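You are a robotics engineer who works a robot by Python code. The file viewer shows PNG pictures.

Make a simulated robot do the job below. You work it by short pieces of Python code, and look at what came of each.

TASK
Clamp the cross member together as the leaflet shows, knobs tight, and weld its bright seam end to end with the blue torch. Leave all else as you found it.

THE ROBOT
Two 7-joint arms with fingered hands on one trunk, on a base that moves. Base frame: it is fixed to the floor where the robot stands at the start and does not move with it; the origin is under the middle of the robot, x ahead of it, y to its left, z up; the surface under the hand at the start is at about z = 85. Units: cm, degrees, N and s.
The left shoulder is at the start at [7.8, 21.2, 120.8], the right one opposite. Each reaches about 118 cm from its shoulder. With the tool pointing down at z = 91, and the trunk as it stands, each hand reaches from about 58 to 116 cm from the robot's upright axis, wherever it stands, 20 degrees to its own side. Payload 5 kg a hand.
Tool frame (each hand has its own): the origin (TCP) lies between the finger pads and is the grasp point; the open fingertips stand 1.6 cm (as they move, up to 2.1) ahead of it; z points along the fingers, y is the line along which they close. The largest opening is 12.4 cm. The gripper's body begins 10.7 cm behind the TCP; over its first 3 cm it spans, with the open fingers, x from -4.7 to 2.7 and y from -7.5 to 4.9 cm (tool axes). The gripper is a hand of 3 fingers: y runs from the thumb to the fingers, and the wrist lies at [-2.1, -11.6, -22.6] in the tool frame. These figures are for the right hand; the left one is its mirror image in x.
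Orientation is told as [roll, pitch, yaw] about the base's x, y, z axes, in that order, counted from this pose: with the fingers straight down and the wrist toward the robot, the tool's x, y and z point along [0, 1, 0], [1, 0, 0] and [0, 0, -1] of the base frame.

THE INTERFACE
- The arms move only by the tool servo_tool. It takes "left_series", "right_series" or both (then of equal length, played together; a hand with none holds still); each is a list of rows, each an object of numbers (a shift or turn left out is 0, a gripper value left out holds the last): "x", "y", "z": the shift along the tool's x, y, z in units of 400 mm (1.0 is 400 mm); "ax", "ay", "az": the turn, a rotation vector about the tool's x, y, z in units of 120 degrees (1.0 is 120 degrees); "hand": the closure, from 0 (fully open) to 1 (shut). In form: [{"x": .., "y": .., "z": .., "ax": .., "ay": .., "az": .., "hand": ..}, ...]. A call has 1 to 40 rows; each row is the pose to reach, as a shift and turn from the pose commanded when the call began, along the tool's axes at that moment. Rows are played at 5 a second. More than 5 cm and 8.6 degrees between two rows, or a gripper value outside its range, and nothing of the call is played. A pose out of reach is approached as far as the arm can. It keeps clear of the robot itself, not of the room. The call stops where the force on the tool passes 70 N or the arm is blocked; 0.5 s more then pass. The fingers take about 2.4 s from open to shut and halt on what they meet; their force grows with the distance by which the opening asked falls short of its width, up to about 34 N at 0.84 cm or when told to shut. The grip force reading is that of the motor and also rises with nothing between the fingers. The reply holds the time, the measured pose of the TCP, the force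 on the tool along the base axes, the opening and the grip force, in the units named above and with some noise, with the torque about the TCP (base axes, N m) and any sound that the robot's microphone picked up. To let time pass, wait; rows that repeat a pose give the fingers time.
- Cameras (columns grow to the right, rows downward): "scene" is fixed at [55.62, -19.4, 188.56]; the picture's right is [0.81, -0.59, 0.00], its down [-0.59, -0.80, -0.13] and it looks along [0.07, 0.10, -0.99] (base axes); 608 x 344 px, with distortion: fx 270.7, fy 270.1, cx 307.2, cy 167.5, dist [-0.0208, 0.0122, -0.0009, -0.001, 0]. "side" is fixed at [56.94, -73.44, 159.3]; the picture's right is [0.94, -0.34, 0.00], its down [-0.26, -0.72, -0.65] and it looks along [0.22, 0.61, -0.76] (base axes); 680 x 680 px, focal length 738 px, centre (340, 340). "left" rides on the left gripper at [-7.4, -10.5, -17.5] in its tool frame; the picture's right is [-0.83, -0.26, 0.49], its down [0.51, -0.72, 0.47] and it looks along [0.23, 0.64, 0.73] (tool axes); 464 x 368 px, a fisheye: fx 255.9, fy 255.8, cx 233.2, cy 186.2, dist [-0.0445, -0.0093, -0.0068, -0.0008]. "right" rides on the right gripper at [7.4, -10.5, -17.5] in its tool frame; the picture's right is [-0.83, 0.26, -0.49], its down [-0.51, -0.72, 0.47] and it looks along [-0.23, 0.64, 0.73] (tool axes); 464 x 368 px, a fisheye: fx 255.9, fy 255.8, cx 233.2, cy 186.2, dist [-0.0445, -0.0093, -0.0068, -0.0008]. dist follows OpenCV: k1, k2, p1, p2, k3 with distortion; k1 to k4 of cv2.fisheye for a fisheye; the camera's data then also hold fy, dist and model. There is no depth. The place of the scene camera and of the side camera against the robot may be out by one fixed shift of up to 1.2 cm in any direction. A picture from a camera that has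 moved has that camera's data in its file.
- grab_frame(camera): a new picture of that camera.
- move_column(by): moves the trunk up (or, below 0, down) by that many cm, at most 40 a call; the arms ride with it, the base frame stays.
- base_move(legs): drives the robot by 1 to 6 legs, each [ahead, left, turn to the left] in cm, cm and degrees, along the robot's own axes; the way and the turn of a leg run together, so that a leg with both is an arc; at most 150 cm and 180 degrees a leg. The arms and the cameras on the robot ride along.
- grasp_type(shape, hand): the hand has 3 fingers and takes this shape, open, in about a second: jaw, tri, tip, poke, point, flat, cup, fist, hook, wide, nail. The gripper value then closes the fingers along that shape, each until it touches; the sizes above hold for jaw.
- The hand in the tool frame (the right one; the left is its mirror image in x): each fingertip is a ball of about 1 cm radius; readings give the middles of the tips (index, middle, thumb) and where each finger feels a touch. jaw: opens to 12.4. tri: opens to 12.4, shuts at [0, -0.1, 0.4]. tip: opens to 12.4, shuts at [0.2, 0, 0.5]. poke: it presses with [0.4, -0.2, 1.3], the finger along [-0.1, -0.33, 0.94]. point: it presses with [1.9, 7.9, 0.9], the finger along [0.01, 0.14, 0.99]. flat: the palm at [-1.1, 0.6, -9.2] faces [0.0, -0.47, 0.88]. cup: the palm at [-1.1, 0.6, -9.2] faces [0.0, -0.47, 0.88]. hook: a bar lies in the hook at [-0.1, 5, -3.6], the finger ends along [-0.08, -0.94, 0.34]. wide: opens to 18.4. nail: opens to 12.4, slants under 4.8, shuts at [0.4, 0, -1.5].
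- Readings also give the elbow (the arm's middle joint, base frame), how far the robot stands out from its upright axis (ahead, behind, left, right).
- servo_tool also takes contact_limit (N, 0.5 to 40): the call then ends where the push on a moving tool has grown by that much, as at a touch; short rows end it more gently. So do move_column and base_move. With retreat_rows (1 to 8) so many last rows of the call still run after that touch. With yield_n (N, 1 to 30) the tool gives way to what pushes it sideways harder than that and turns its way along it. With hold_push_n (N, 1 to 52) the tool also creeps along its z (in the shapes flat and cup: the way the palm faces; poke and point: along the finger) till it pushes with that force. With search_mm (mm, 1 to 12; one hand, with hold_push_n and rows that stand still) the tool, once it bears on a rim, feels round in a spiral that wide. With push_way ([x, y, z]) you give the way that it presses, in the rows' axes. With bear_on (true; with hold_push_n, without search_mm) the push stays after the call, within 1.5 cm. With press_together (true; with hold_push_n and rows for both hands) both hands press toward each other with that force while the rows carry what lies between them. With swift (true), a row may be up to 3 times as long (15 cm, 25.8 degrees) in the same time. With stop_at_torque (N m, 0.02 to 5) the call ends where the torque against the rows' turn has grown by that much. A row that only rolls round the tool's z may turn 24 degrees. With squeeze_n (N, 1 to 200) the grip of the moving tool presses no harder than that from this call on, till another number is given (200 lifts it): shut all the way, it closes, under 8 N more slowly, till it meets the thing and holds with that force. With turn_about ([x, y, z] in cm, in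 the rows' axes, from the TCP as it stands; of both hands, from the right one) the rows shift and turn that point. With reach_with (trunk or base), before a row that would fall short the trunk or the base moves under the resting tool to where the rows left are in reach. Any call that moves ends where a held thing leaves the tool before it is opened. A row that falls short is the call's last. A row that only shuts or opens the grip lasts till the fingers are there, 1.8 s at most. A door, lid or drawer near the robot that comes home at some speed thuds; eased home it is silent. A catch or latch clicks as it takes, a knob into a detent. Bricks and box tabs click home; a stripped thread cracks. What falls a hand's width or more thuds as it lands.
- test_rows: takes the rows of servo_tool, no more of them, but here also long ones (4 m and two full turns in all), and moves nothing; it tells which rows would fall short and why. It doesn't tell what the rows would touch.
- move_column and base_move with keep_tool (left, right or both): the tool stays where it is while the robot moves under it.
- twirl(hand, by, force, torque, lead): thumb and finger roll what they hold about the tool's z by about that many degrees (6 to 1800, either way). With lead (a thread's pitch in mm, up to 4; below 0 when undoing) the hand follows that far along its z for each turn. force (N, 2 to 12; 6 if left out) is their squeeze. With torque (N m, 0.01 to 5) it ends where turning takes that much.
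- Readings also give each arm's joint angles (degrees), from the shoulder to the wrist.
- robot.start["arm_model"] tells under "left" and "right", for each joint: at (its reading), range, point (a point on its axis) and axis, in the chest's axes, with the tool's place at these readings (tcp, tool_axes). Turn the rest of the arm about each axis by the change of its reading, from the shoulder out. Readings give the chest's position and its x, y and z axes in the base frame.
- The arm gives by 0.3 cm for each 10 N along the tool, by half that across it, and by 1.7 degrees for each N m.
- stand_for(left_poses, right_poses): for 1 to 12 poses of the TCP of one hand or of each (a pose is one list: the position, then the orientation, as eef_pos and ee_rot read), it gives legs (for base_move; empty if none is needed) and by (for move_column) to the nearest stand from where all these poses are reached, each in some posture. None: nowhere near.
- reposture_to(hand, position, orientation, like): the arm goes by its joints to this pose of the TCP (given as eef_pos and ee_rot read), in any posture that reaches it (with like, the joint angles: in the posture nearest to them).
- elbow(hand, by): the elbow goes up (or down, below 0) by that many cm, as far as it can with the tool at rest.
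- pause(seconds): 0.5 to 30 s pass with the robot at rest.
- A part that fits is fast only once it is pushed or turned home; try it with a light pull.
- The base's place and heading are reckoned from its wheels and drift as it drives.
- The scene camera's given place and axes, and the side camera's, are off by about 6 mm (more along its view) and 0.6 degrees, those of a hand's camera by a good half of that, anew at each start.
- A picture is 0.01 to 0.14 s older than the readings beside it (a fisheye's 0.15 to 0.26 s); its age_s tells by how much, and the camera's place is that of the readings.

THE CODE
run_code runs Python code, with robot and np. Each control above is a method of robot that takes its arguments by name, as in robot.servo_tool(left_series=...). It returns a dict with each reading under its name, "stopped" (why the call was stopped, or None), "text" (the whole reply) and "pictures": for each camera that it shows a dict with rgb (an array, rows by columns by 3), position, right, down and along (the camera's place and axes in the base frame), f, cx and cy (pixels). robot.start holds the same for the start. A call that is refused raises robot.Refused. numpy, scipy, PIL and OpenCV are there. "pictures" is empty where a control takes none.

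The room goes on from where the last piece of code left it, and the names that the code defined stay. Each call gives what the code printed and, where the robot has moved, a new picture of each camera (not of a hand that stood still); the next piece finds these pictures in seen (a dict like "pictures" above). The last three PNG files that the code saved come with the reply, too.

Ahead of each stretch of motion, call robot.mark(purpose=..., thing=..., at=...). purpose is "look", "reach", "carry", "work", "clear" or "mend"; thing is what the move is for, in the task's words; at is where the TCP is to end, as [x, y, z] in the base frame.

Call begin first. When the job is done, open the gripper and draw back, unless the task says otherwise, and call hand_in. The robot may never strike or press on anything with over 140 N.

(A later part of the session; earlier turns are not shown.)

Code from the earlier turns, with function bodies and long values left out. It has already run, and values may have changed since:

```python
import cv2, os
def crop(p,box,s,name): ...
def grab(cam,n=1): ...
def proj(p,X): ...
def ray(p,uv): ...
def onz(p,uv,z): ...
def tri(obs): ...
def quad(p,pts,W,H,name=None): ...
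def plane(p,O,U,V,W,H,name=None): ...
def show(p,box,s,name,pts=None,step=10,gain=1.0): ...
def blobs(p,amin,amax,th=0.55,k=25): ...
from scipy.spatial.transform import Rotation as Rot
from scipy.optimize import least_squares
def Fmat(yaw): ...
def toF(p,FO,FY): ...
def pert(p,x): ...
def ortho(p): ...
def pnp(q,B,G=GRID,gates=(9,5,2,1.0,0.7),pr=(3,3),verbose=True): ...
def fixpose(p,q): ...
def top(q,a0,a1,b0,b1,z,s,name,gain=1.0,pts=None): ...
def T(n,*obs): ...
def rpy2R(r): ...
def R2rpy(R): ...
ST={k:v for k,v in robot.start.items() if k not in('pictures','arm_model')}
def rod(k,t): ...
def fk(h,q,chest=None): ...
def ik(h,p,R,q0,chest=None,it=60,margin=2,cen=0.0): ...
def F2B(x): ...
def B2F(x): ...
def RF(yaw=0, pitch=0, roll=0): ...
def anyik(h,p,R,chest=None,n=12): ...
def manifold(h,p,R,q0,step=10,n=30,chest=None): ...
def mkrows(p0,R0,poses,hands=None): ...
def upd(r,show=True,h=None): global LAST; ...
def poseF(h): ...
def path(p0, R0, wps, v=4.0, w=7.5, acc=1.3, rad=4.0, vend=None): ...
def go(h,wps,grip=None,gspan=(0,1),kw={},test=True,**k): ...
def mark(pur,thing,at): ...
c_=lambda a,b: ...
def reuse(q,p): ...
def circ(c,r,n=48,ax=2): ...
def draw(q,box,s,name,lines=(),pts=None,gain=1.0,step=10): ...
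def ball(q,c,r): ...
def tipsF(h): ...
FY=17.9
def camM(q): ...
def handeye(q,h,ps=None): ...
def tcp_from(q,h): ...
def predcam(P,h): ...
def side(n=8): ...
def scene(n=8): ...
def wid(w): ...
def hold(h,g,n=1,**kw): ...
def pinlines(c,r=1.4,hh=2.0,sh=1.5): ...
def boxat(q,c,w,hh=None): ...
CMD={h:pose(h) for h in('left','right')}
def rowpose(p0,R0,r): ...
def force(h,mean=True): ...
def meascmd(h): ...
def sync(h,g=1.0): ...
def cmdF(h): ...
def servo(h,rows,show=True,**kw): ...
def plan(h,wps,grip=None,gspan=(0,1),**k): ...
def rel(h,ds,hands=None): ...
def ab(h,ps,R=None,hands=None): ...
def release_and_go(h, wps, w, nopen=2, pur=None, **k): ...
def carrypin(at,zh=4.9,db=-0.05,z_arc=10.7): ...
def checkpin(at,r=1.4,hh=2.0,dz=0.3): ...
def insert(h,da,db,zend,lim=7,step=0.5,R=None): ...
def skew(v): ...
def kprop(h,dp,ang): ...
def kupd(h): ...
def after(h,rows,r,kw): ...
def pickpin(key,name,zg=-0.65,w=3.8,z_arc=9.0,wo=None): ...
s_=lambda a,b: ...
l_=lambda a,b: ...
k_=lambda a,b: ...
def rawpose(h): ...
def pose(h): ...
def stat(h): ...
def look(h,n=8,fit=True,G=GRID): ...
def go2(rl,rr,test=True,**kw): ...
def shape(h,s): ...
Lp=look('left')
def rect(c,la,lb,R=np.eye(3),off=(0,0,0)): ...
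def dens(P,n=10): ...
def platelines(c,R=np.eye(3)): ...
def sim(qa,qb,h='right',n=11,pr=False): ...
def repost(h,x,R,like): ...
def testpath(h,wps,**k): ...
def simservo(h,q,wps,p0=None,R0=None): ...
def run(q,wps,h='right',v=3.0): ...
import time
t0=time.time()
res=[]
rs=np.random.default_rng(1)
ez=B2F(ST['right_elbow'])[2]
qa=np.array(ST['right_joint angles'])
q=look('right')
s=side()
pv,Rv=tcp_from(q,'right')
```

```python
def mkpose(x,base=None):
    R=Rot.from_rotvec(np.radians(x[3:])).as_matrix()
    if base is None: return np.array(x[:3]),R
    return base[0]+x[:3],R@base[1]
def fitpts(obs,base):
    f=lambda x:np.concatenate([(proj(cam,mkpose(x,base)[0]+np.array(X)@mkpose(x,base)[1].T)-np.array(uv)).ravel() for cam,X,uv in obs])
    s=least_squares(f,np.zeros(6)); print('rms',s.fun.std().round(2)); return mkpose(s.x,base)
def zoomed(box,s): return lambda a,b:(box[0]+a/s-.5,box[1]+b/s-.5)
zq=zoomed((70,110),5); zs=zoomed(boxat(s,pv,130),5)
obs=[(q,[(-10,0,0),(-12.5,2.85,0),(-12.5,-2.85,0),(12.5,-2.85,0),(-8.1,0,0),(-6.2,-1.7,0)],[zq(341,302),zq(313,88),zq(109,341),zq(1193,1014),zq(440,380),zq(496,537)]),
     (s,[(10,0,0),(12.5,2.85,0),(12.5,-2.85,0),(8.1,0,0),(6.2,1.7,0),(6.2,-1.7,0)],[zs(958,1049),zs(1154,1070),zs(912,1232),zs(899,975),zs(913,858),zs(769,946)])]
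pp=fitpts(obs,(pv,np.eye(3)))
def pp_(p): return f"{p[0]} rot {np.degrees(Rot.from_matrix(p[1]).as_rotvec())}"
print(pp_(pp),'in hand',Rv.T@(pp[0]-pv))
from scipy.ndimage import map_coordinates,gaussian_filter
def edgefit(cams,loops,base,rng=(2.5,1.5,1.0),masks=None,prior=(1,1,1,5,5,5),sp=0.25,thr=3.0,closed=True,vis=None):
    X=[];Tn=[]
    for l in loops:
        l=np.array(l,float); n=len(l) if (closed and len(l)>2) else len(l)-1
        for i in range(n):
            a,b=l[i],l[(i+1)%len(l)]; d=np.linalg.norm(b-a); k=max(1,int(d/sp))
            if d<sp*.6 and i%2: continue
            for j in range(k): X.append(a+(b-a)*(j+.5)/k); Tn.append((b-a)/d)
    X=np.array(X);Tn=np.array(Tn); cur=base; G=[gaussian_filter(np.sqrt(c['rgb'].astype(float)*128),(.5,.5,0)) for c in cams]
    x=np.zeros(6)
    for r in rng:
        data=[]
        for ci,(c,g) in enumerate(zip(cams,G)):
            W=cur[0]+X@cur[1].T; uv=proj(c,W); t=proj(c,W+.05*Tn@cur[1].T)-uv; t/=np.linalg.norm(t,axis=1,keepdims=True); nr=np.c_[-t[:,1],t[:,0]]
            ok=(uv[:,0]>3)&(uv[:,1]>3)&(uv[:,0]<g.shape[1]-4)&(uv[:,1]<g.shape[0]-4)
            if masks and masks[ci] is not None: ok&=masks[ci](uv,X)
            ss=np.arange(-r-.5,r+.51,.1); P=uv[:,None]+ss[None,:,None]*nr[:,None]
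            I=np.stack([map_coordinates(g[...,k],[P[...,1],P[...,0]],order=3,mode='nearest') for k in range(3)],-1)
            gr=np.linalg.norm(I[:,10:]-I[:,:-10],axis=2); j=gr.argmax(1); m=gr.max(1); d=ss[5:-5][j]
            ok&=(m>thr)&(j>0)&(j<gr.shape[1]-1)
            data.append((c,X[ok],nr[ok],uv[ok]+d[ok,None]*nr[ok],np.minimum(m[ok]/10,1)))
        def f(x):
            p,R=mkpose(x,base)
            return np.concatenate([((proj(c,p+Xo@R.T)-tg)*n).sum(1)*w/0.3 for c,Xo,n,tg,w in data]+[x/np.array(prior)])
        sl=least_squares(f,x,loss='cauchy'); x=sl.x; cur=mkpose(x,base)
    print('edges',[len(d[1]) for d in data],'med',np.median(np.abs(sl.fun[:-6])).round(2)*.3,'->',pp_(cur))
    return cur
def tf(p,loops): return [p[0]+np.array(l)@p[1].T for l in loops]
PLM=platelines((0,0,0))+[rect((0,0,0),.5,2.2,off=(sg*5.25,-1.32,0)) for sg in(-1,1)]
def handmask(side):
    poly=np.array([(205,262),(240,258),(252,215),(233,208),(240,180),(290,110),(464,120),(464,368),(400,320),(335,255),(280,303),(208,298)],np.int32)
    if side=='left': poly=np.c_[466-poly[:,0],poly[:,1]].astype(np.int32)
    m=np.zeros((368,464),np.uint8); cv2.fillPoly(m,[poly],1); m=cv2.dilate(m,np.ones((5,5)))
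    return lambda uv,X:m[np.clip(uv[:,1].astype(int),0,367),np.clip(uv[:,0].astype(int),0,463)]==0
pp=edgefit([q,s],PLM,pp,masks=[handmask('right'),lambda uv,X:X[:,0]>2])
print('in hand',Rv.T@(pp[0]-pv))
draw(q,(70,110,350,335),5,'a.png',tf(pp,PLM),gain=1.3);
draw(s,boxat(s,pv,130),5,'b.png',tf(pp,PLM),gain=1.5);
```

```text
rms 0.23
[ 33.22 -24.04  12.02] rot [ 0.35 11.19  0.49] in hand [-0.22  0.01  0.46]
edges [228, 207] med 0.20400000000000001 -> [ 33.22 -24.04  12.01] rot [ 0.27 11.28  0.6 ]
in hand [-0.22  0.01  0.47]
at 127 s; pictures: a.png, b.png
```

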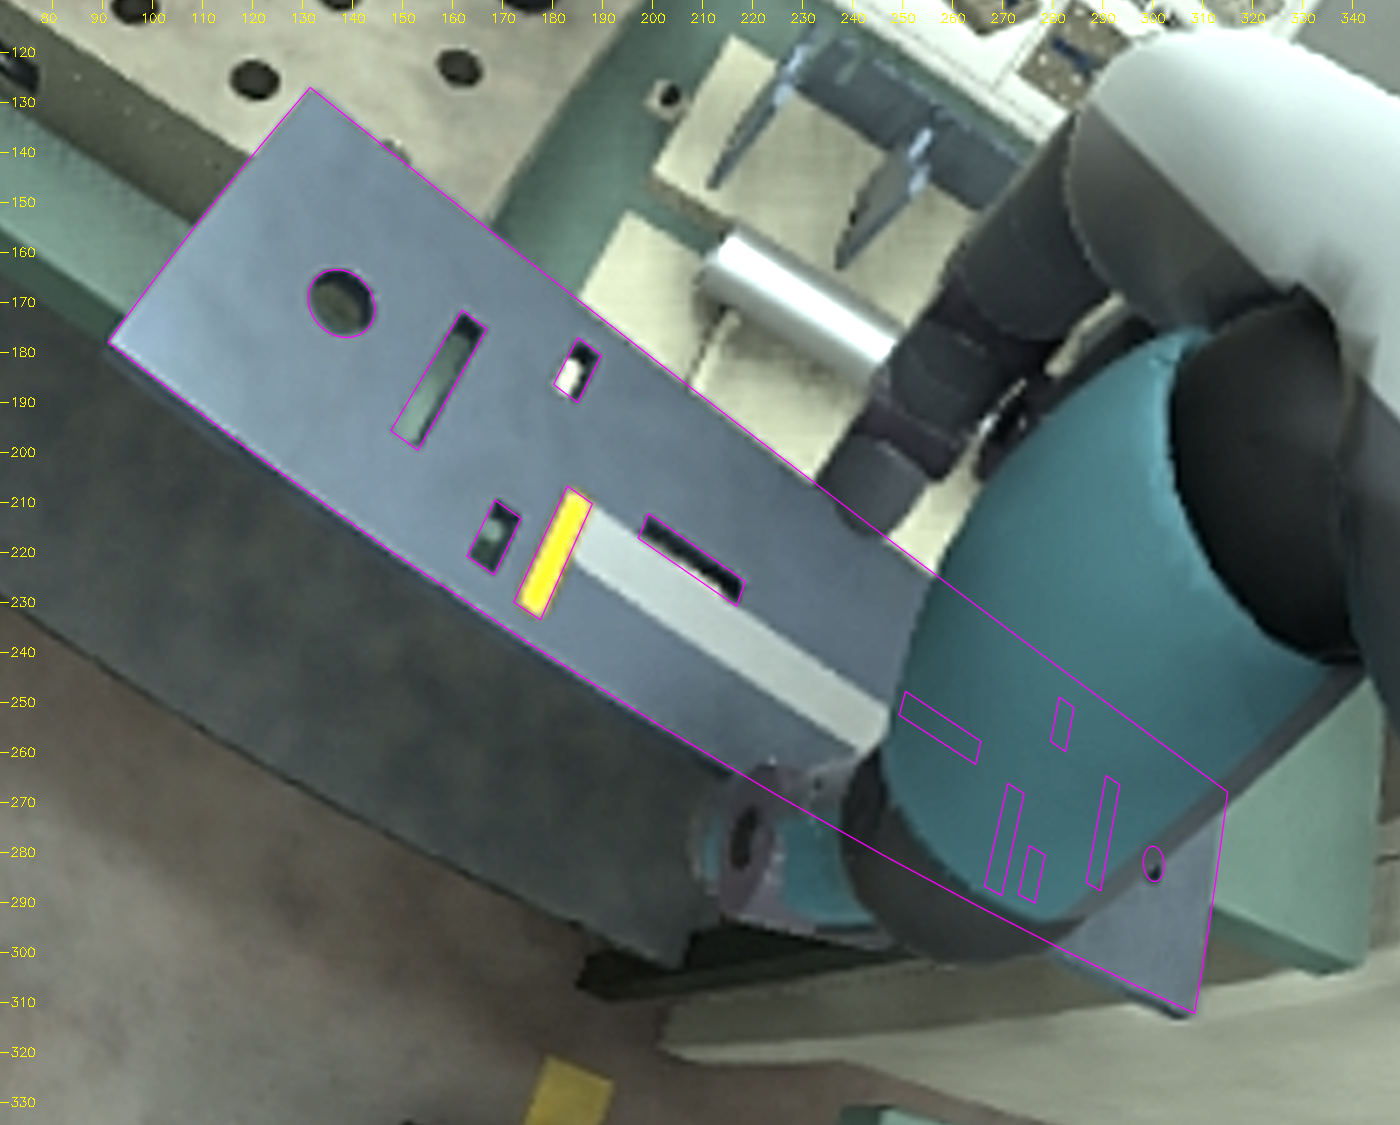

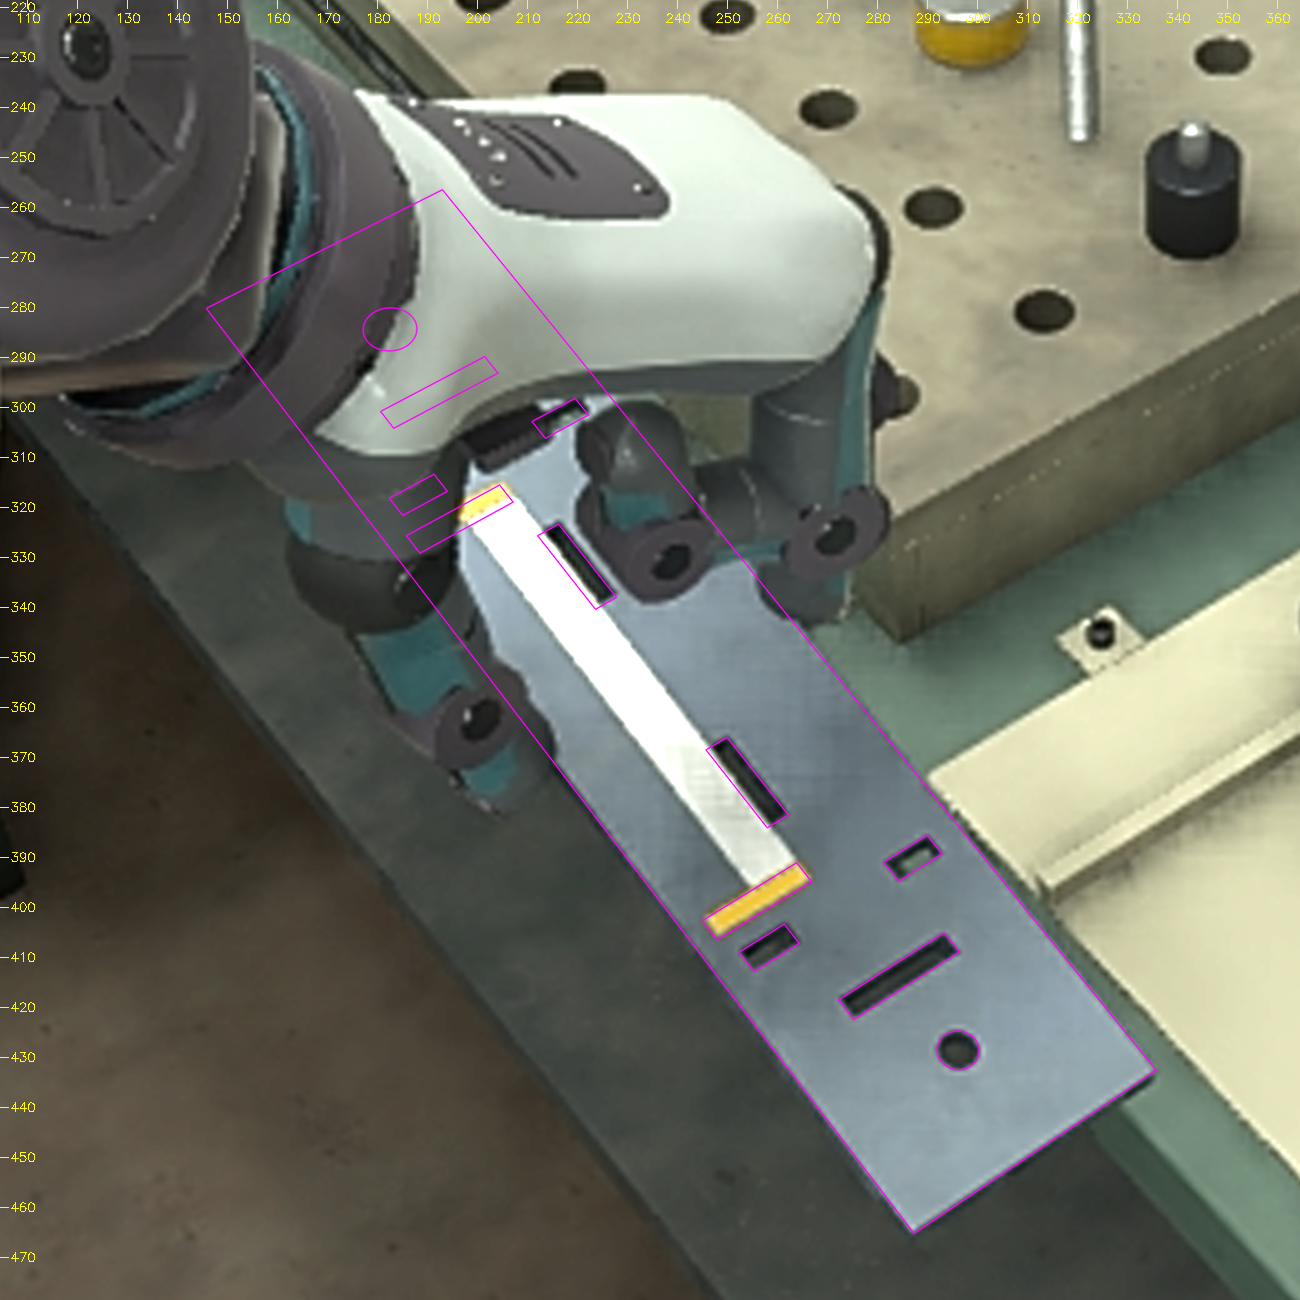

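```python
def inhand(part,tcp): return tcp[1].T@(part[0]-tcp[0]), tcp[1].T@part[1]
def tcpfor(ih,p,R=np.eye(3)):
    Rt=R@ih[1].T; return np.array(p,float)-Rt@ih[0], Fmat(FY)@Rt   # F position, base rotation
def partat(ih,tcp): return tcp[0]+tcp[1]@ih[0], tcp[1]@ih[1]
def rv(*a): return Rot.from_rotvec(np.radians(a)).as_matrix()
IH=inhand(pp,(pv,Rv))
mark('carry','base plate',(0,0,2.9))
Rl=rv(0,-1.0,0)
go('right',[tcpfor(IH,(14,-8,11),Rl),tcpfor(IH,(0,0,8.5),Rl),tcpfor(IH,(0,0,4.5),Rl)],acc=0.7,v=3.5,rad=4)
q=look('right'); s=side(); Lp=reuse(Lp,grab('left',8))
tv=tcp_from(q,'right')
pp=edgefit([q],PLM,partat(IH,tv),masks=[handmask('right')],rng=(4,2.5,1.5,1))
draw(q,(70,110,350,335),5,'a.png',tf(pp,PLM),gain=1.3)
draw(s,(170,90,370,260),7,'b.png',tf(pp,PLM),gain=1.5)
draw(Lp,(235,20,335,150),9,'c.png',tf(pp,PLM),gain=1.5);
```

```text
| right_touch: [[-0.06, 2.89, 0.49], -, [0.01, -2.89, 0.39]] | right joints allow a turn about the tool's z of: [130.0, -210.0]
right t=131.1 F[-0.44  0.01  4.81] rpy[-12.5   0.6  -0.4] force(F)[ 0.5   0.57 -6.  ] tq[-0.02  0.03 -0.01] w=4.66 g=32.1 q=[117, 16, -91, 99, 49, -84, 63] elbF[ 35. -34.  29.]
n 21 rms 0.11 x [-0.02  0.12  0.02 -0.2  -0.2   0.12]
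vision TCP [-0.43  0.1   4.83] minus reading [0.02 0.09 0.02] rot [-0.2  -0.2   0.12]
edges [221] med 0.22799999999999998 -> [-0.18 -0.15  4.67] rot [-0.87  1.24 -1.41]
at 131 s; pictures: scene, right, side, a.png, b.png, c.png
```

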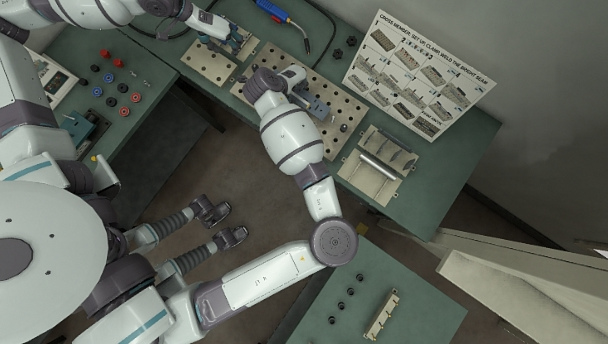

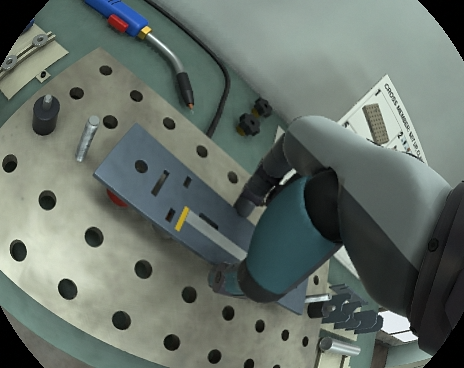

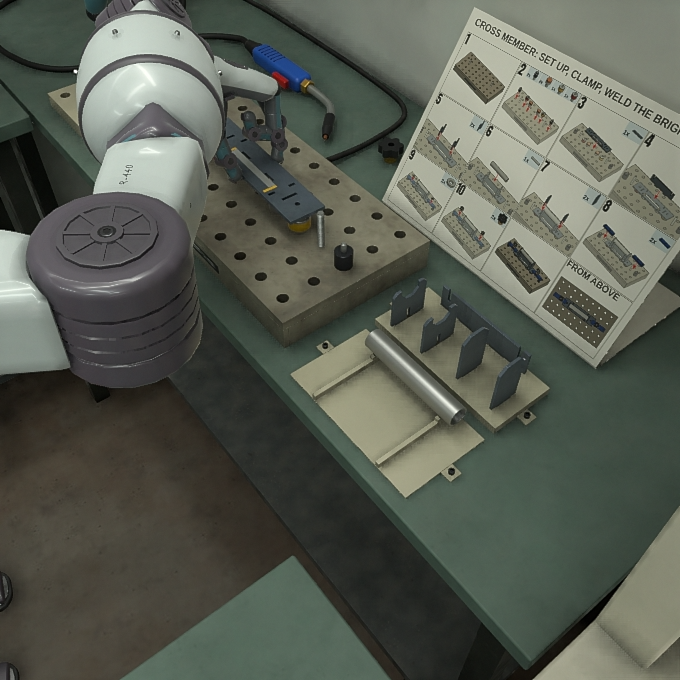

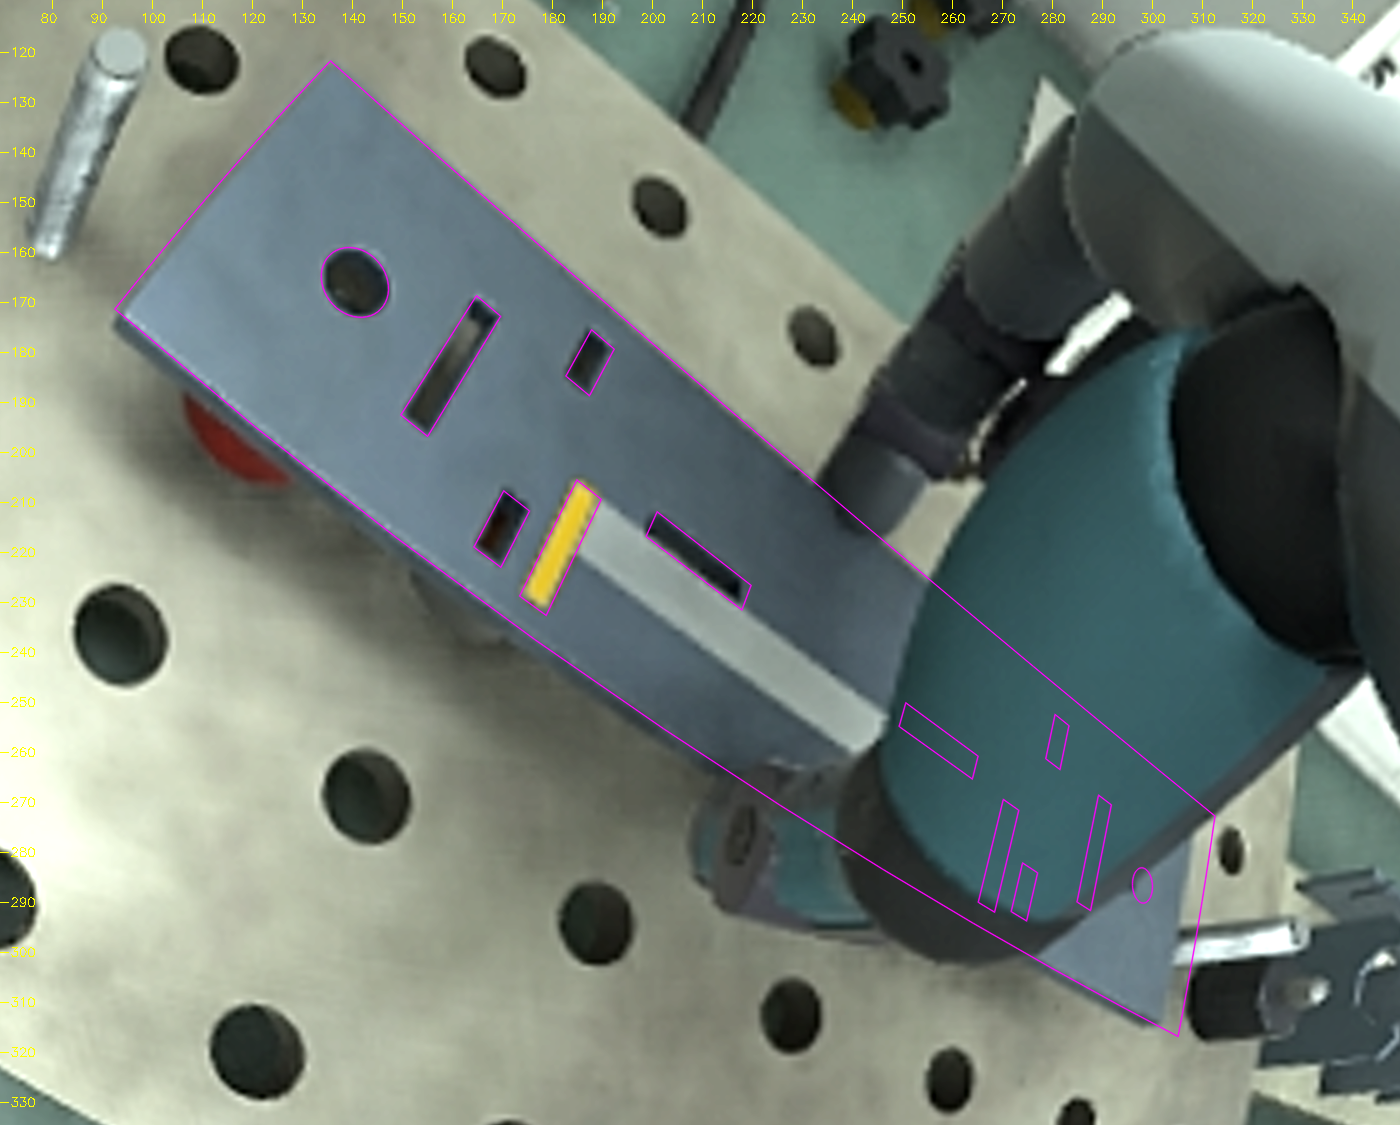

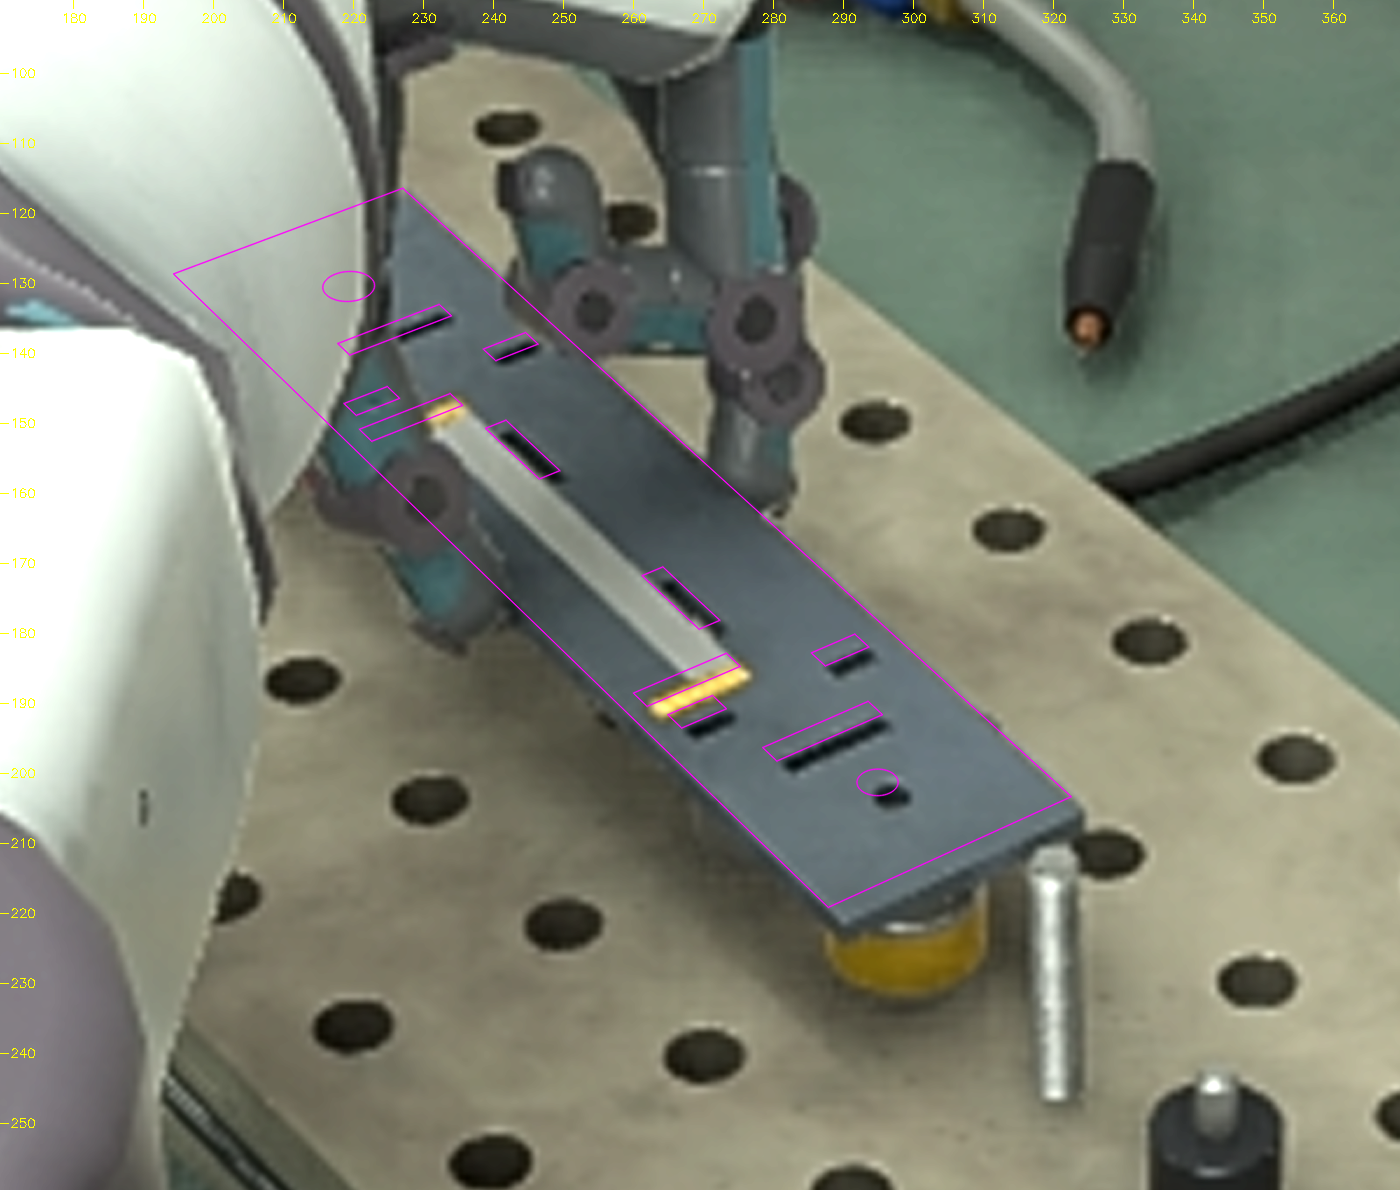

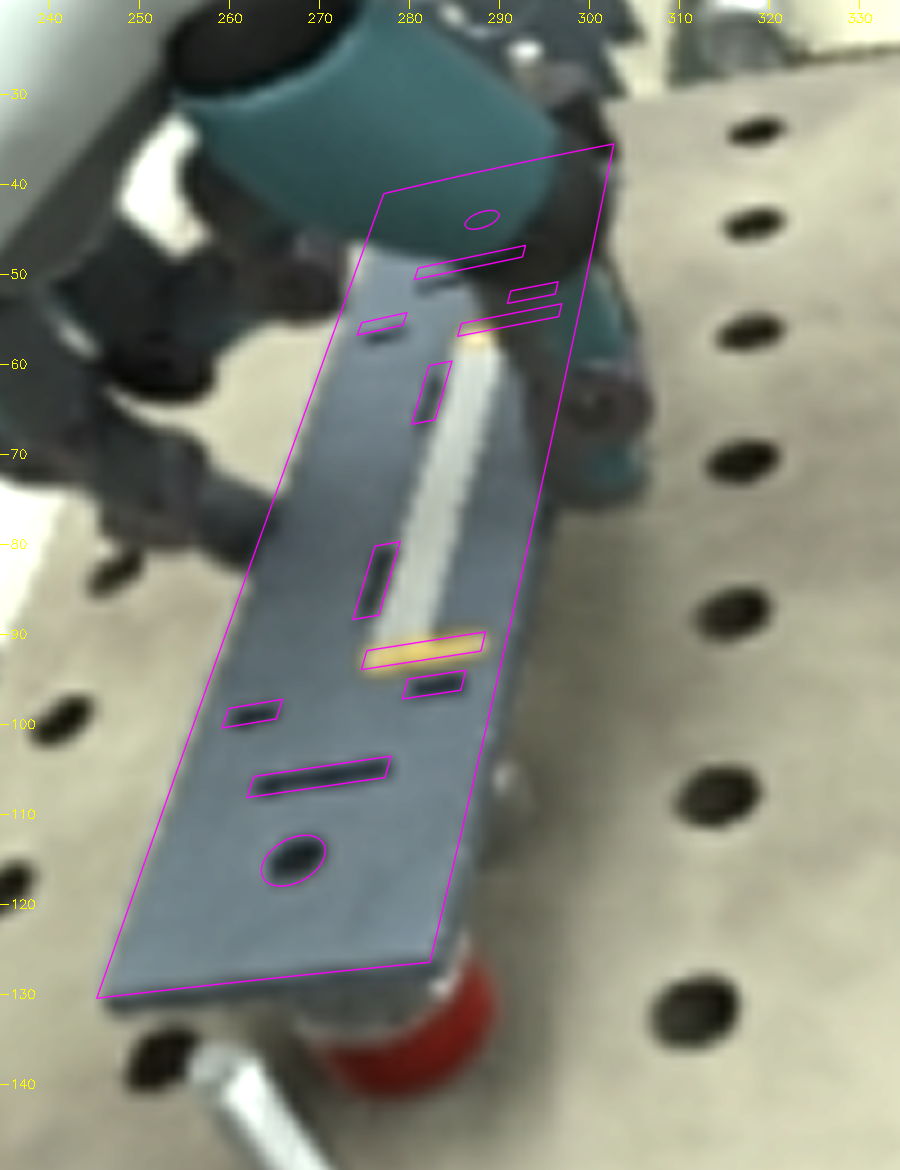

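```python
zq=zoomed((70,110),5); zs=zoomed((170,90),7); zl=zoomed((235,20),9)
obs=[(q,[(-10,0,0),(-12.5,2.85,0),(-12.5,-2.85,0)],[zq(355,281),zq(331,61),zq(116,309)]),
     (s,[(10,0,0),(12.5,2.85,0),(8.1,0,0),(6.2,1.7,0),(6.2,-1.7,0),(-6.2,1.7,0)],[zs(892,796),zs(1085,812),zs(836,745),zs(851,662),zs(710,724),zs(514,350)]),
     (Lp,[(-10,0,0),(-8.1,0,0),(-6.2,1.7,0),(6.2,1.7,0)],[zl(295,859),zl(321,776),zl(254,715),zl(383,335)])]
pp=fitpts(obs,pp);print(pp_(pp))
PM=[handmask('right'),lambda uv,X:(X[:,0]>1.5)|((X[:,0]>-9)&(X[:,1]>0.5)&(X[:,1]<2.5)),lambda uv,X:(X[:,0]<-1.5)|((np.abs(X[:,1])<2.4)&(X[:,0]<4.5))]
pp=edgefit([q,s,Lp],PLM,pp,masks=PM,rng=(1.2,1,.8))
print('holes',tf(pp,[[(-10,0,-.6),(10,0,-.6)]]))
IH=inhand(pp,tv);print(IH[0])
draw(q,(70,110,350,335),5,'a.png',tf(pp,PLM),gain=1.3)
draw(s,(170,90,370,260),7,'b.png',tf(pp,PLM),gain=1.5);
```

```text
rms 0.27
[-0.16 -0.02  4.44] rot [-1.22  2.64 -0.59]
edges [229, 231, 211] med 0.201 -> [-0.15  0.01  4.39] rot [-0.07  2.45 -0.69]
holes [array([[-10.16,   0.13,   4.22],
       [  9.82,  -0.11,   3.36]])]
[-0.17 -0.09  0.5 ]
at 131 s; pictures: a.png, b.png
```

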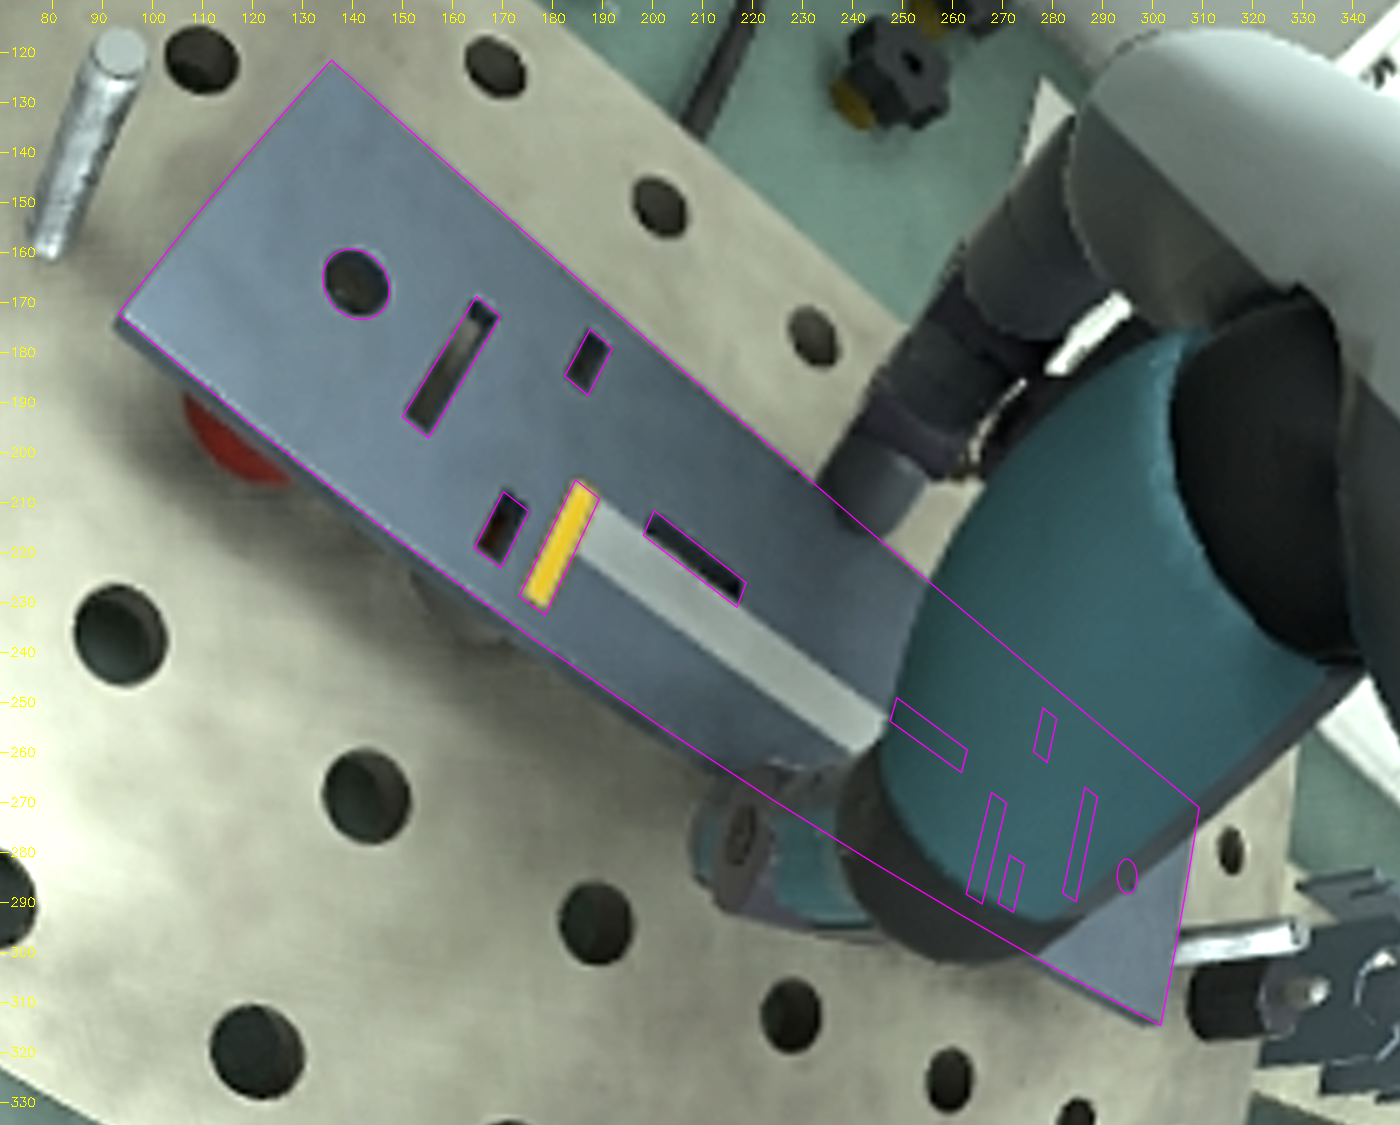

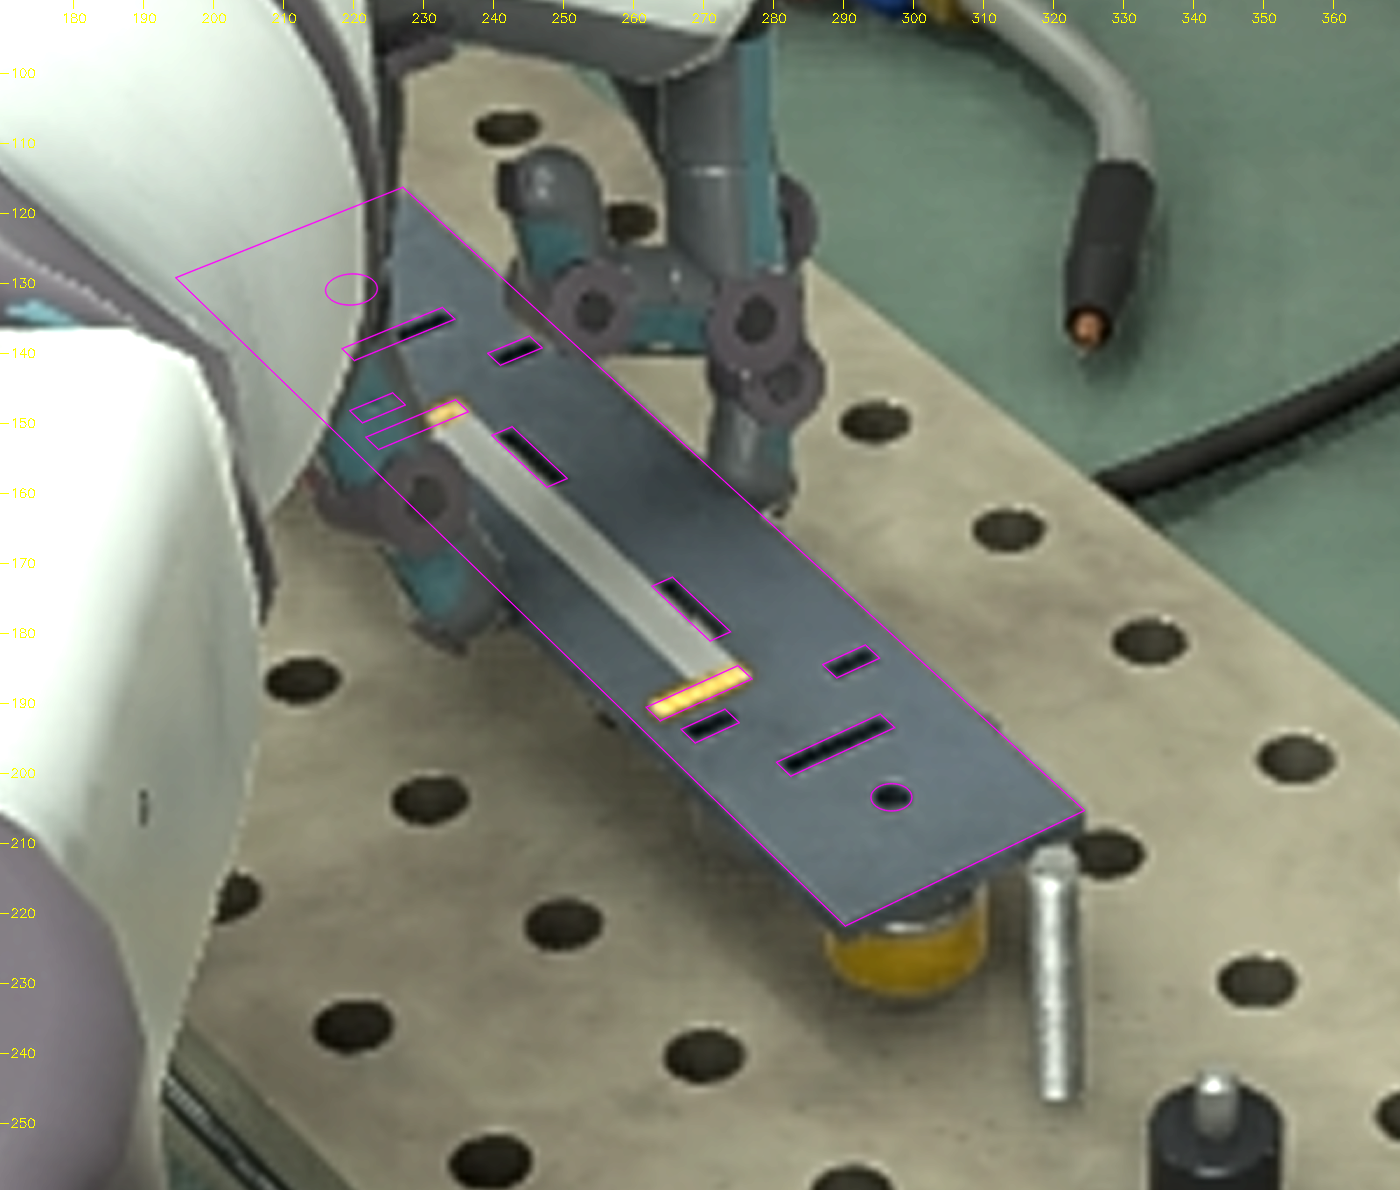

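```python
def partrows(h,part,targets,hands=None):
    # move the held part from its measured pose to the target poses (F), relative to the command
    p0,R0=CMD[h]; pc=B2F(p0); M=Fmat(FY); ps=[]
    for p,R in targets:
        dR=R@part[1].T; ps.append((F2B(np.array(p,float)+dR@(pc-part[0])),M@dR@M.T@R0))
    return mkrows(p0,R0,ps,hands)
Rl=rv(0,-0.3,0)
servo('right',partrows('right',pp,[((0,0,4.3),rv(0,1,0))]+[((0,0,z),Rl) for z in (4.15,3.9,3.6,3.3,3.0,2.75,2.5,2.3)]),contact_limit=11)
q=look('right'); s=side(); Lp=reuse(Lp,grab('left',8))
tv=tcp_from(q,'right')
pp=edgefit([q,s,Lp],PLM,partat(IH,tv),masks=PM,rng=(2.5,1.5,1,.8))
print('holes',tf(pp,[[(-10,0,-.6),(10,0,-.6)]]))
draw(q,(70,110,350,335),5,'a.png',tf(pp,PLM),gain=1.3)
draw(s,(170,90,370,260),7,'b.png',tf(pp,PLM),gain=1.5);
```

```text
| right_touch: [[0.0, 2.92, 0.54], -, [0.06, -2.88, 0.44]] | right joints allow a turn about the tool's z of: [130.0, -210.0]
right t=133.2 F[-0.28  0.14  2.92] rpy[-15.5   0.2   0.1] force(F)[ 0.32 -3.89  2.3 ] tq[ 0.07  0.02 -0.01] w=4.65 g=32.2 q=[116, 15, -92, 98, 47, -84, 63] elbF[ 34. -33.  28.]
n 19 rms 0.1 x [-0.06  0.11  0.12 -0.26 -0.21  0.17]
vision TCP [-0.32  0.22  3.04] minus reading [-0.04  0.07  0.12] rot [-0.26 -0.21  0.17]
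edges [230, 231, 210] med 0.198 -> [-0.01  0.08  2.64] rot [ 0.89  0.1  -0.02]
holes [array([[-10.01,   0.09,   2.05],
       [  9.99,   0.09,   2.02]])]
at 133 s; pictures: scene, right, side, a.png, b.png
```

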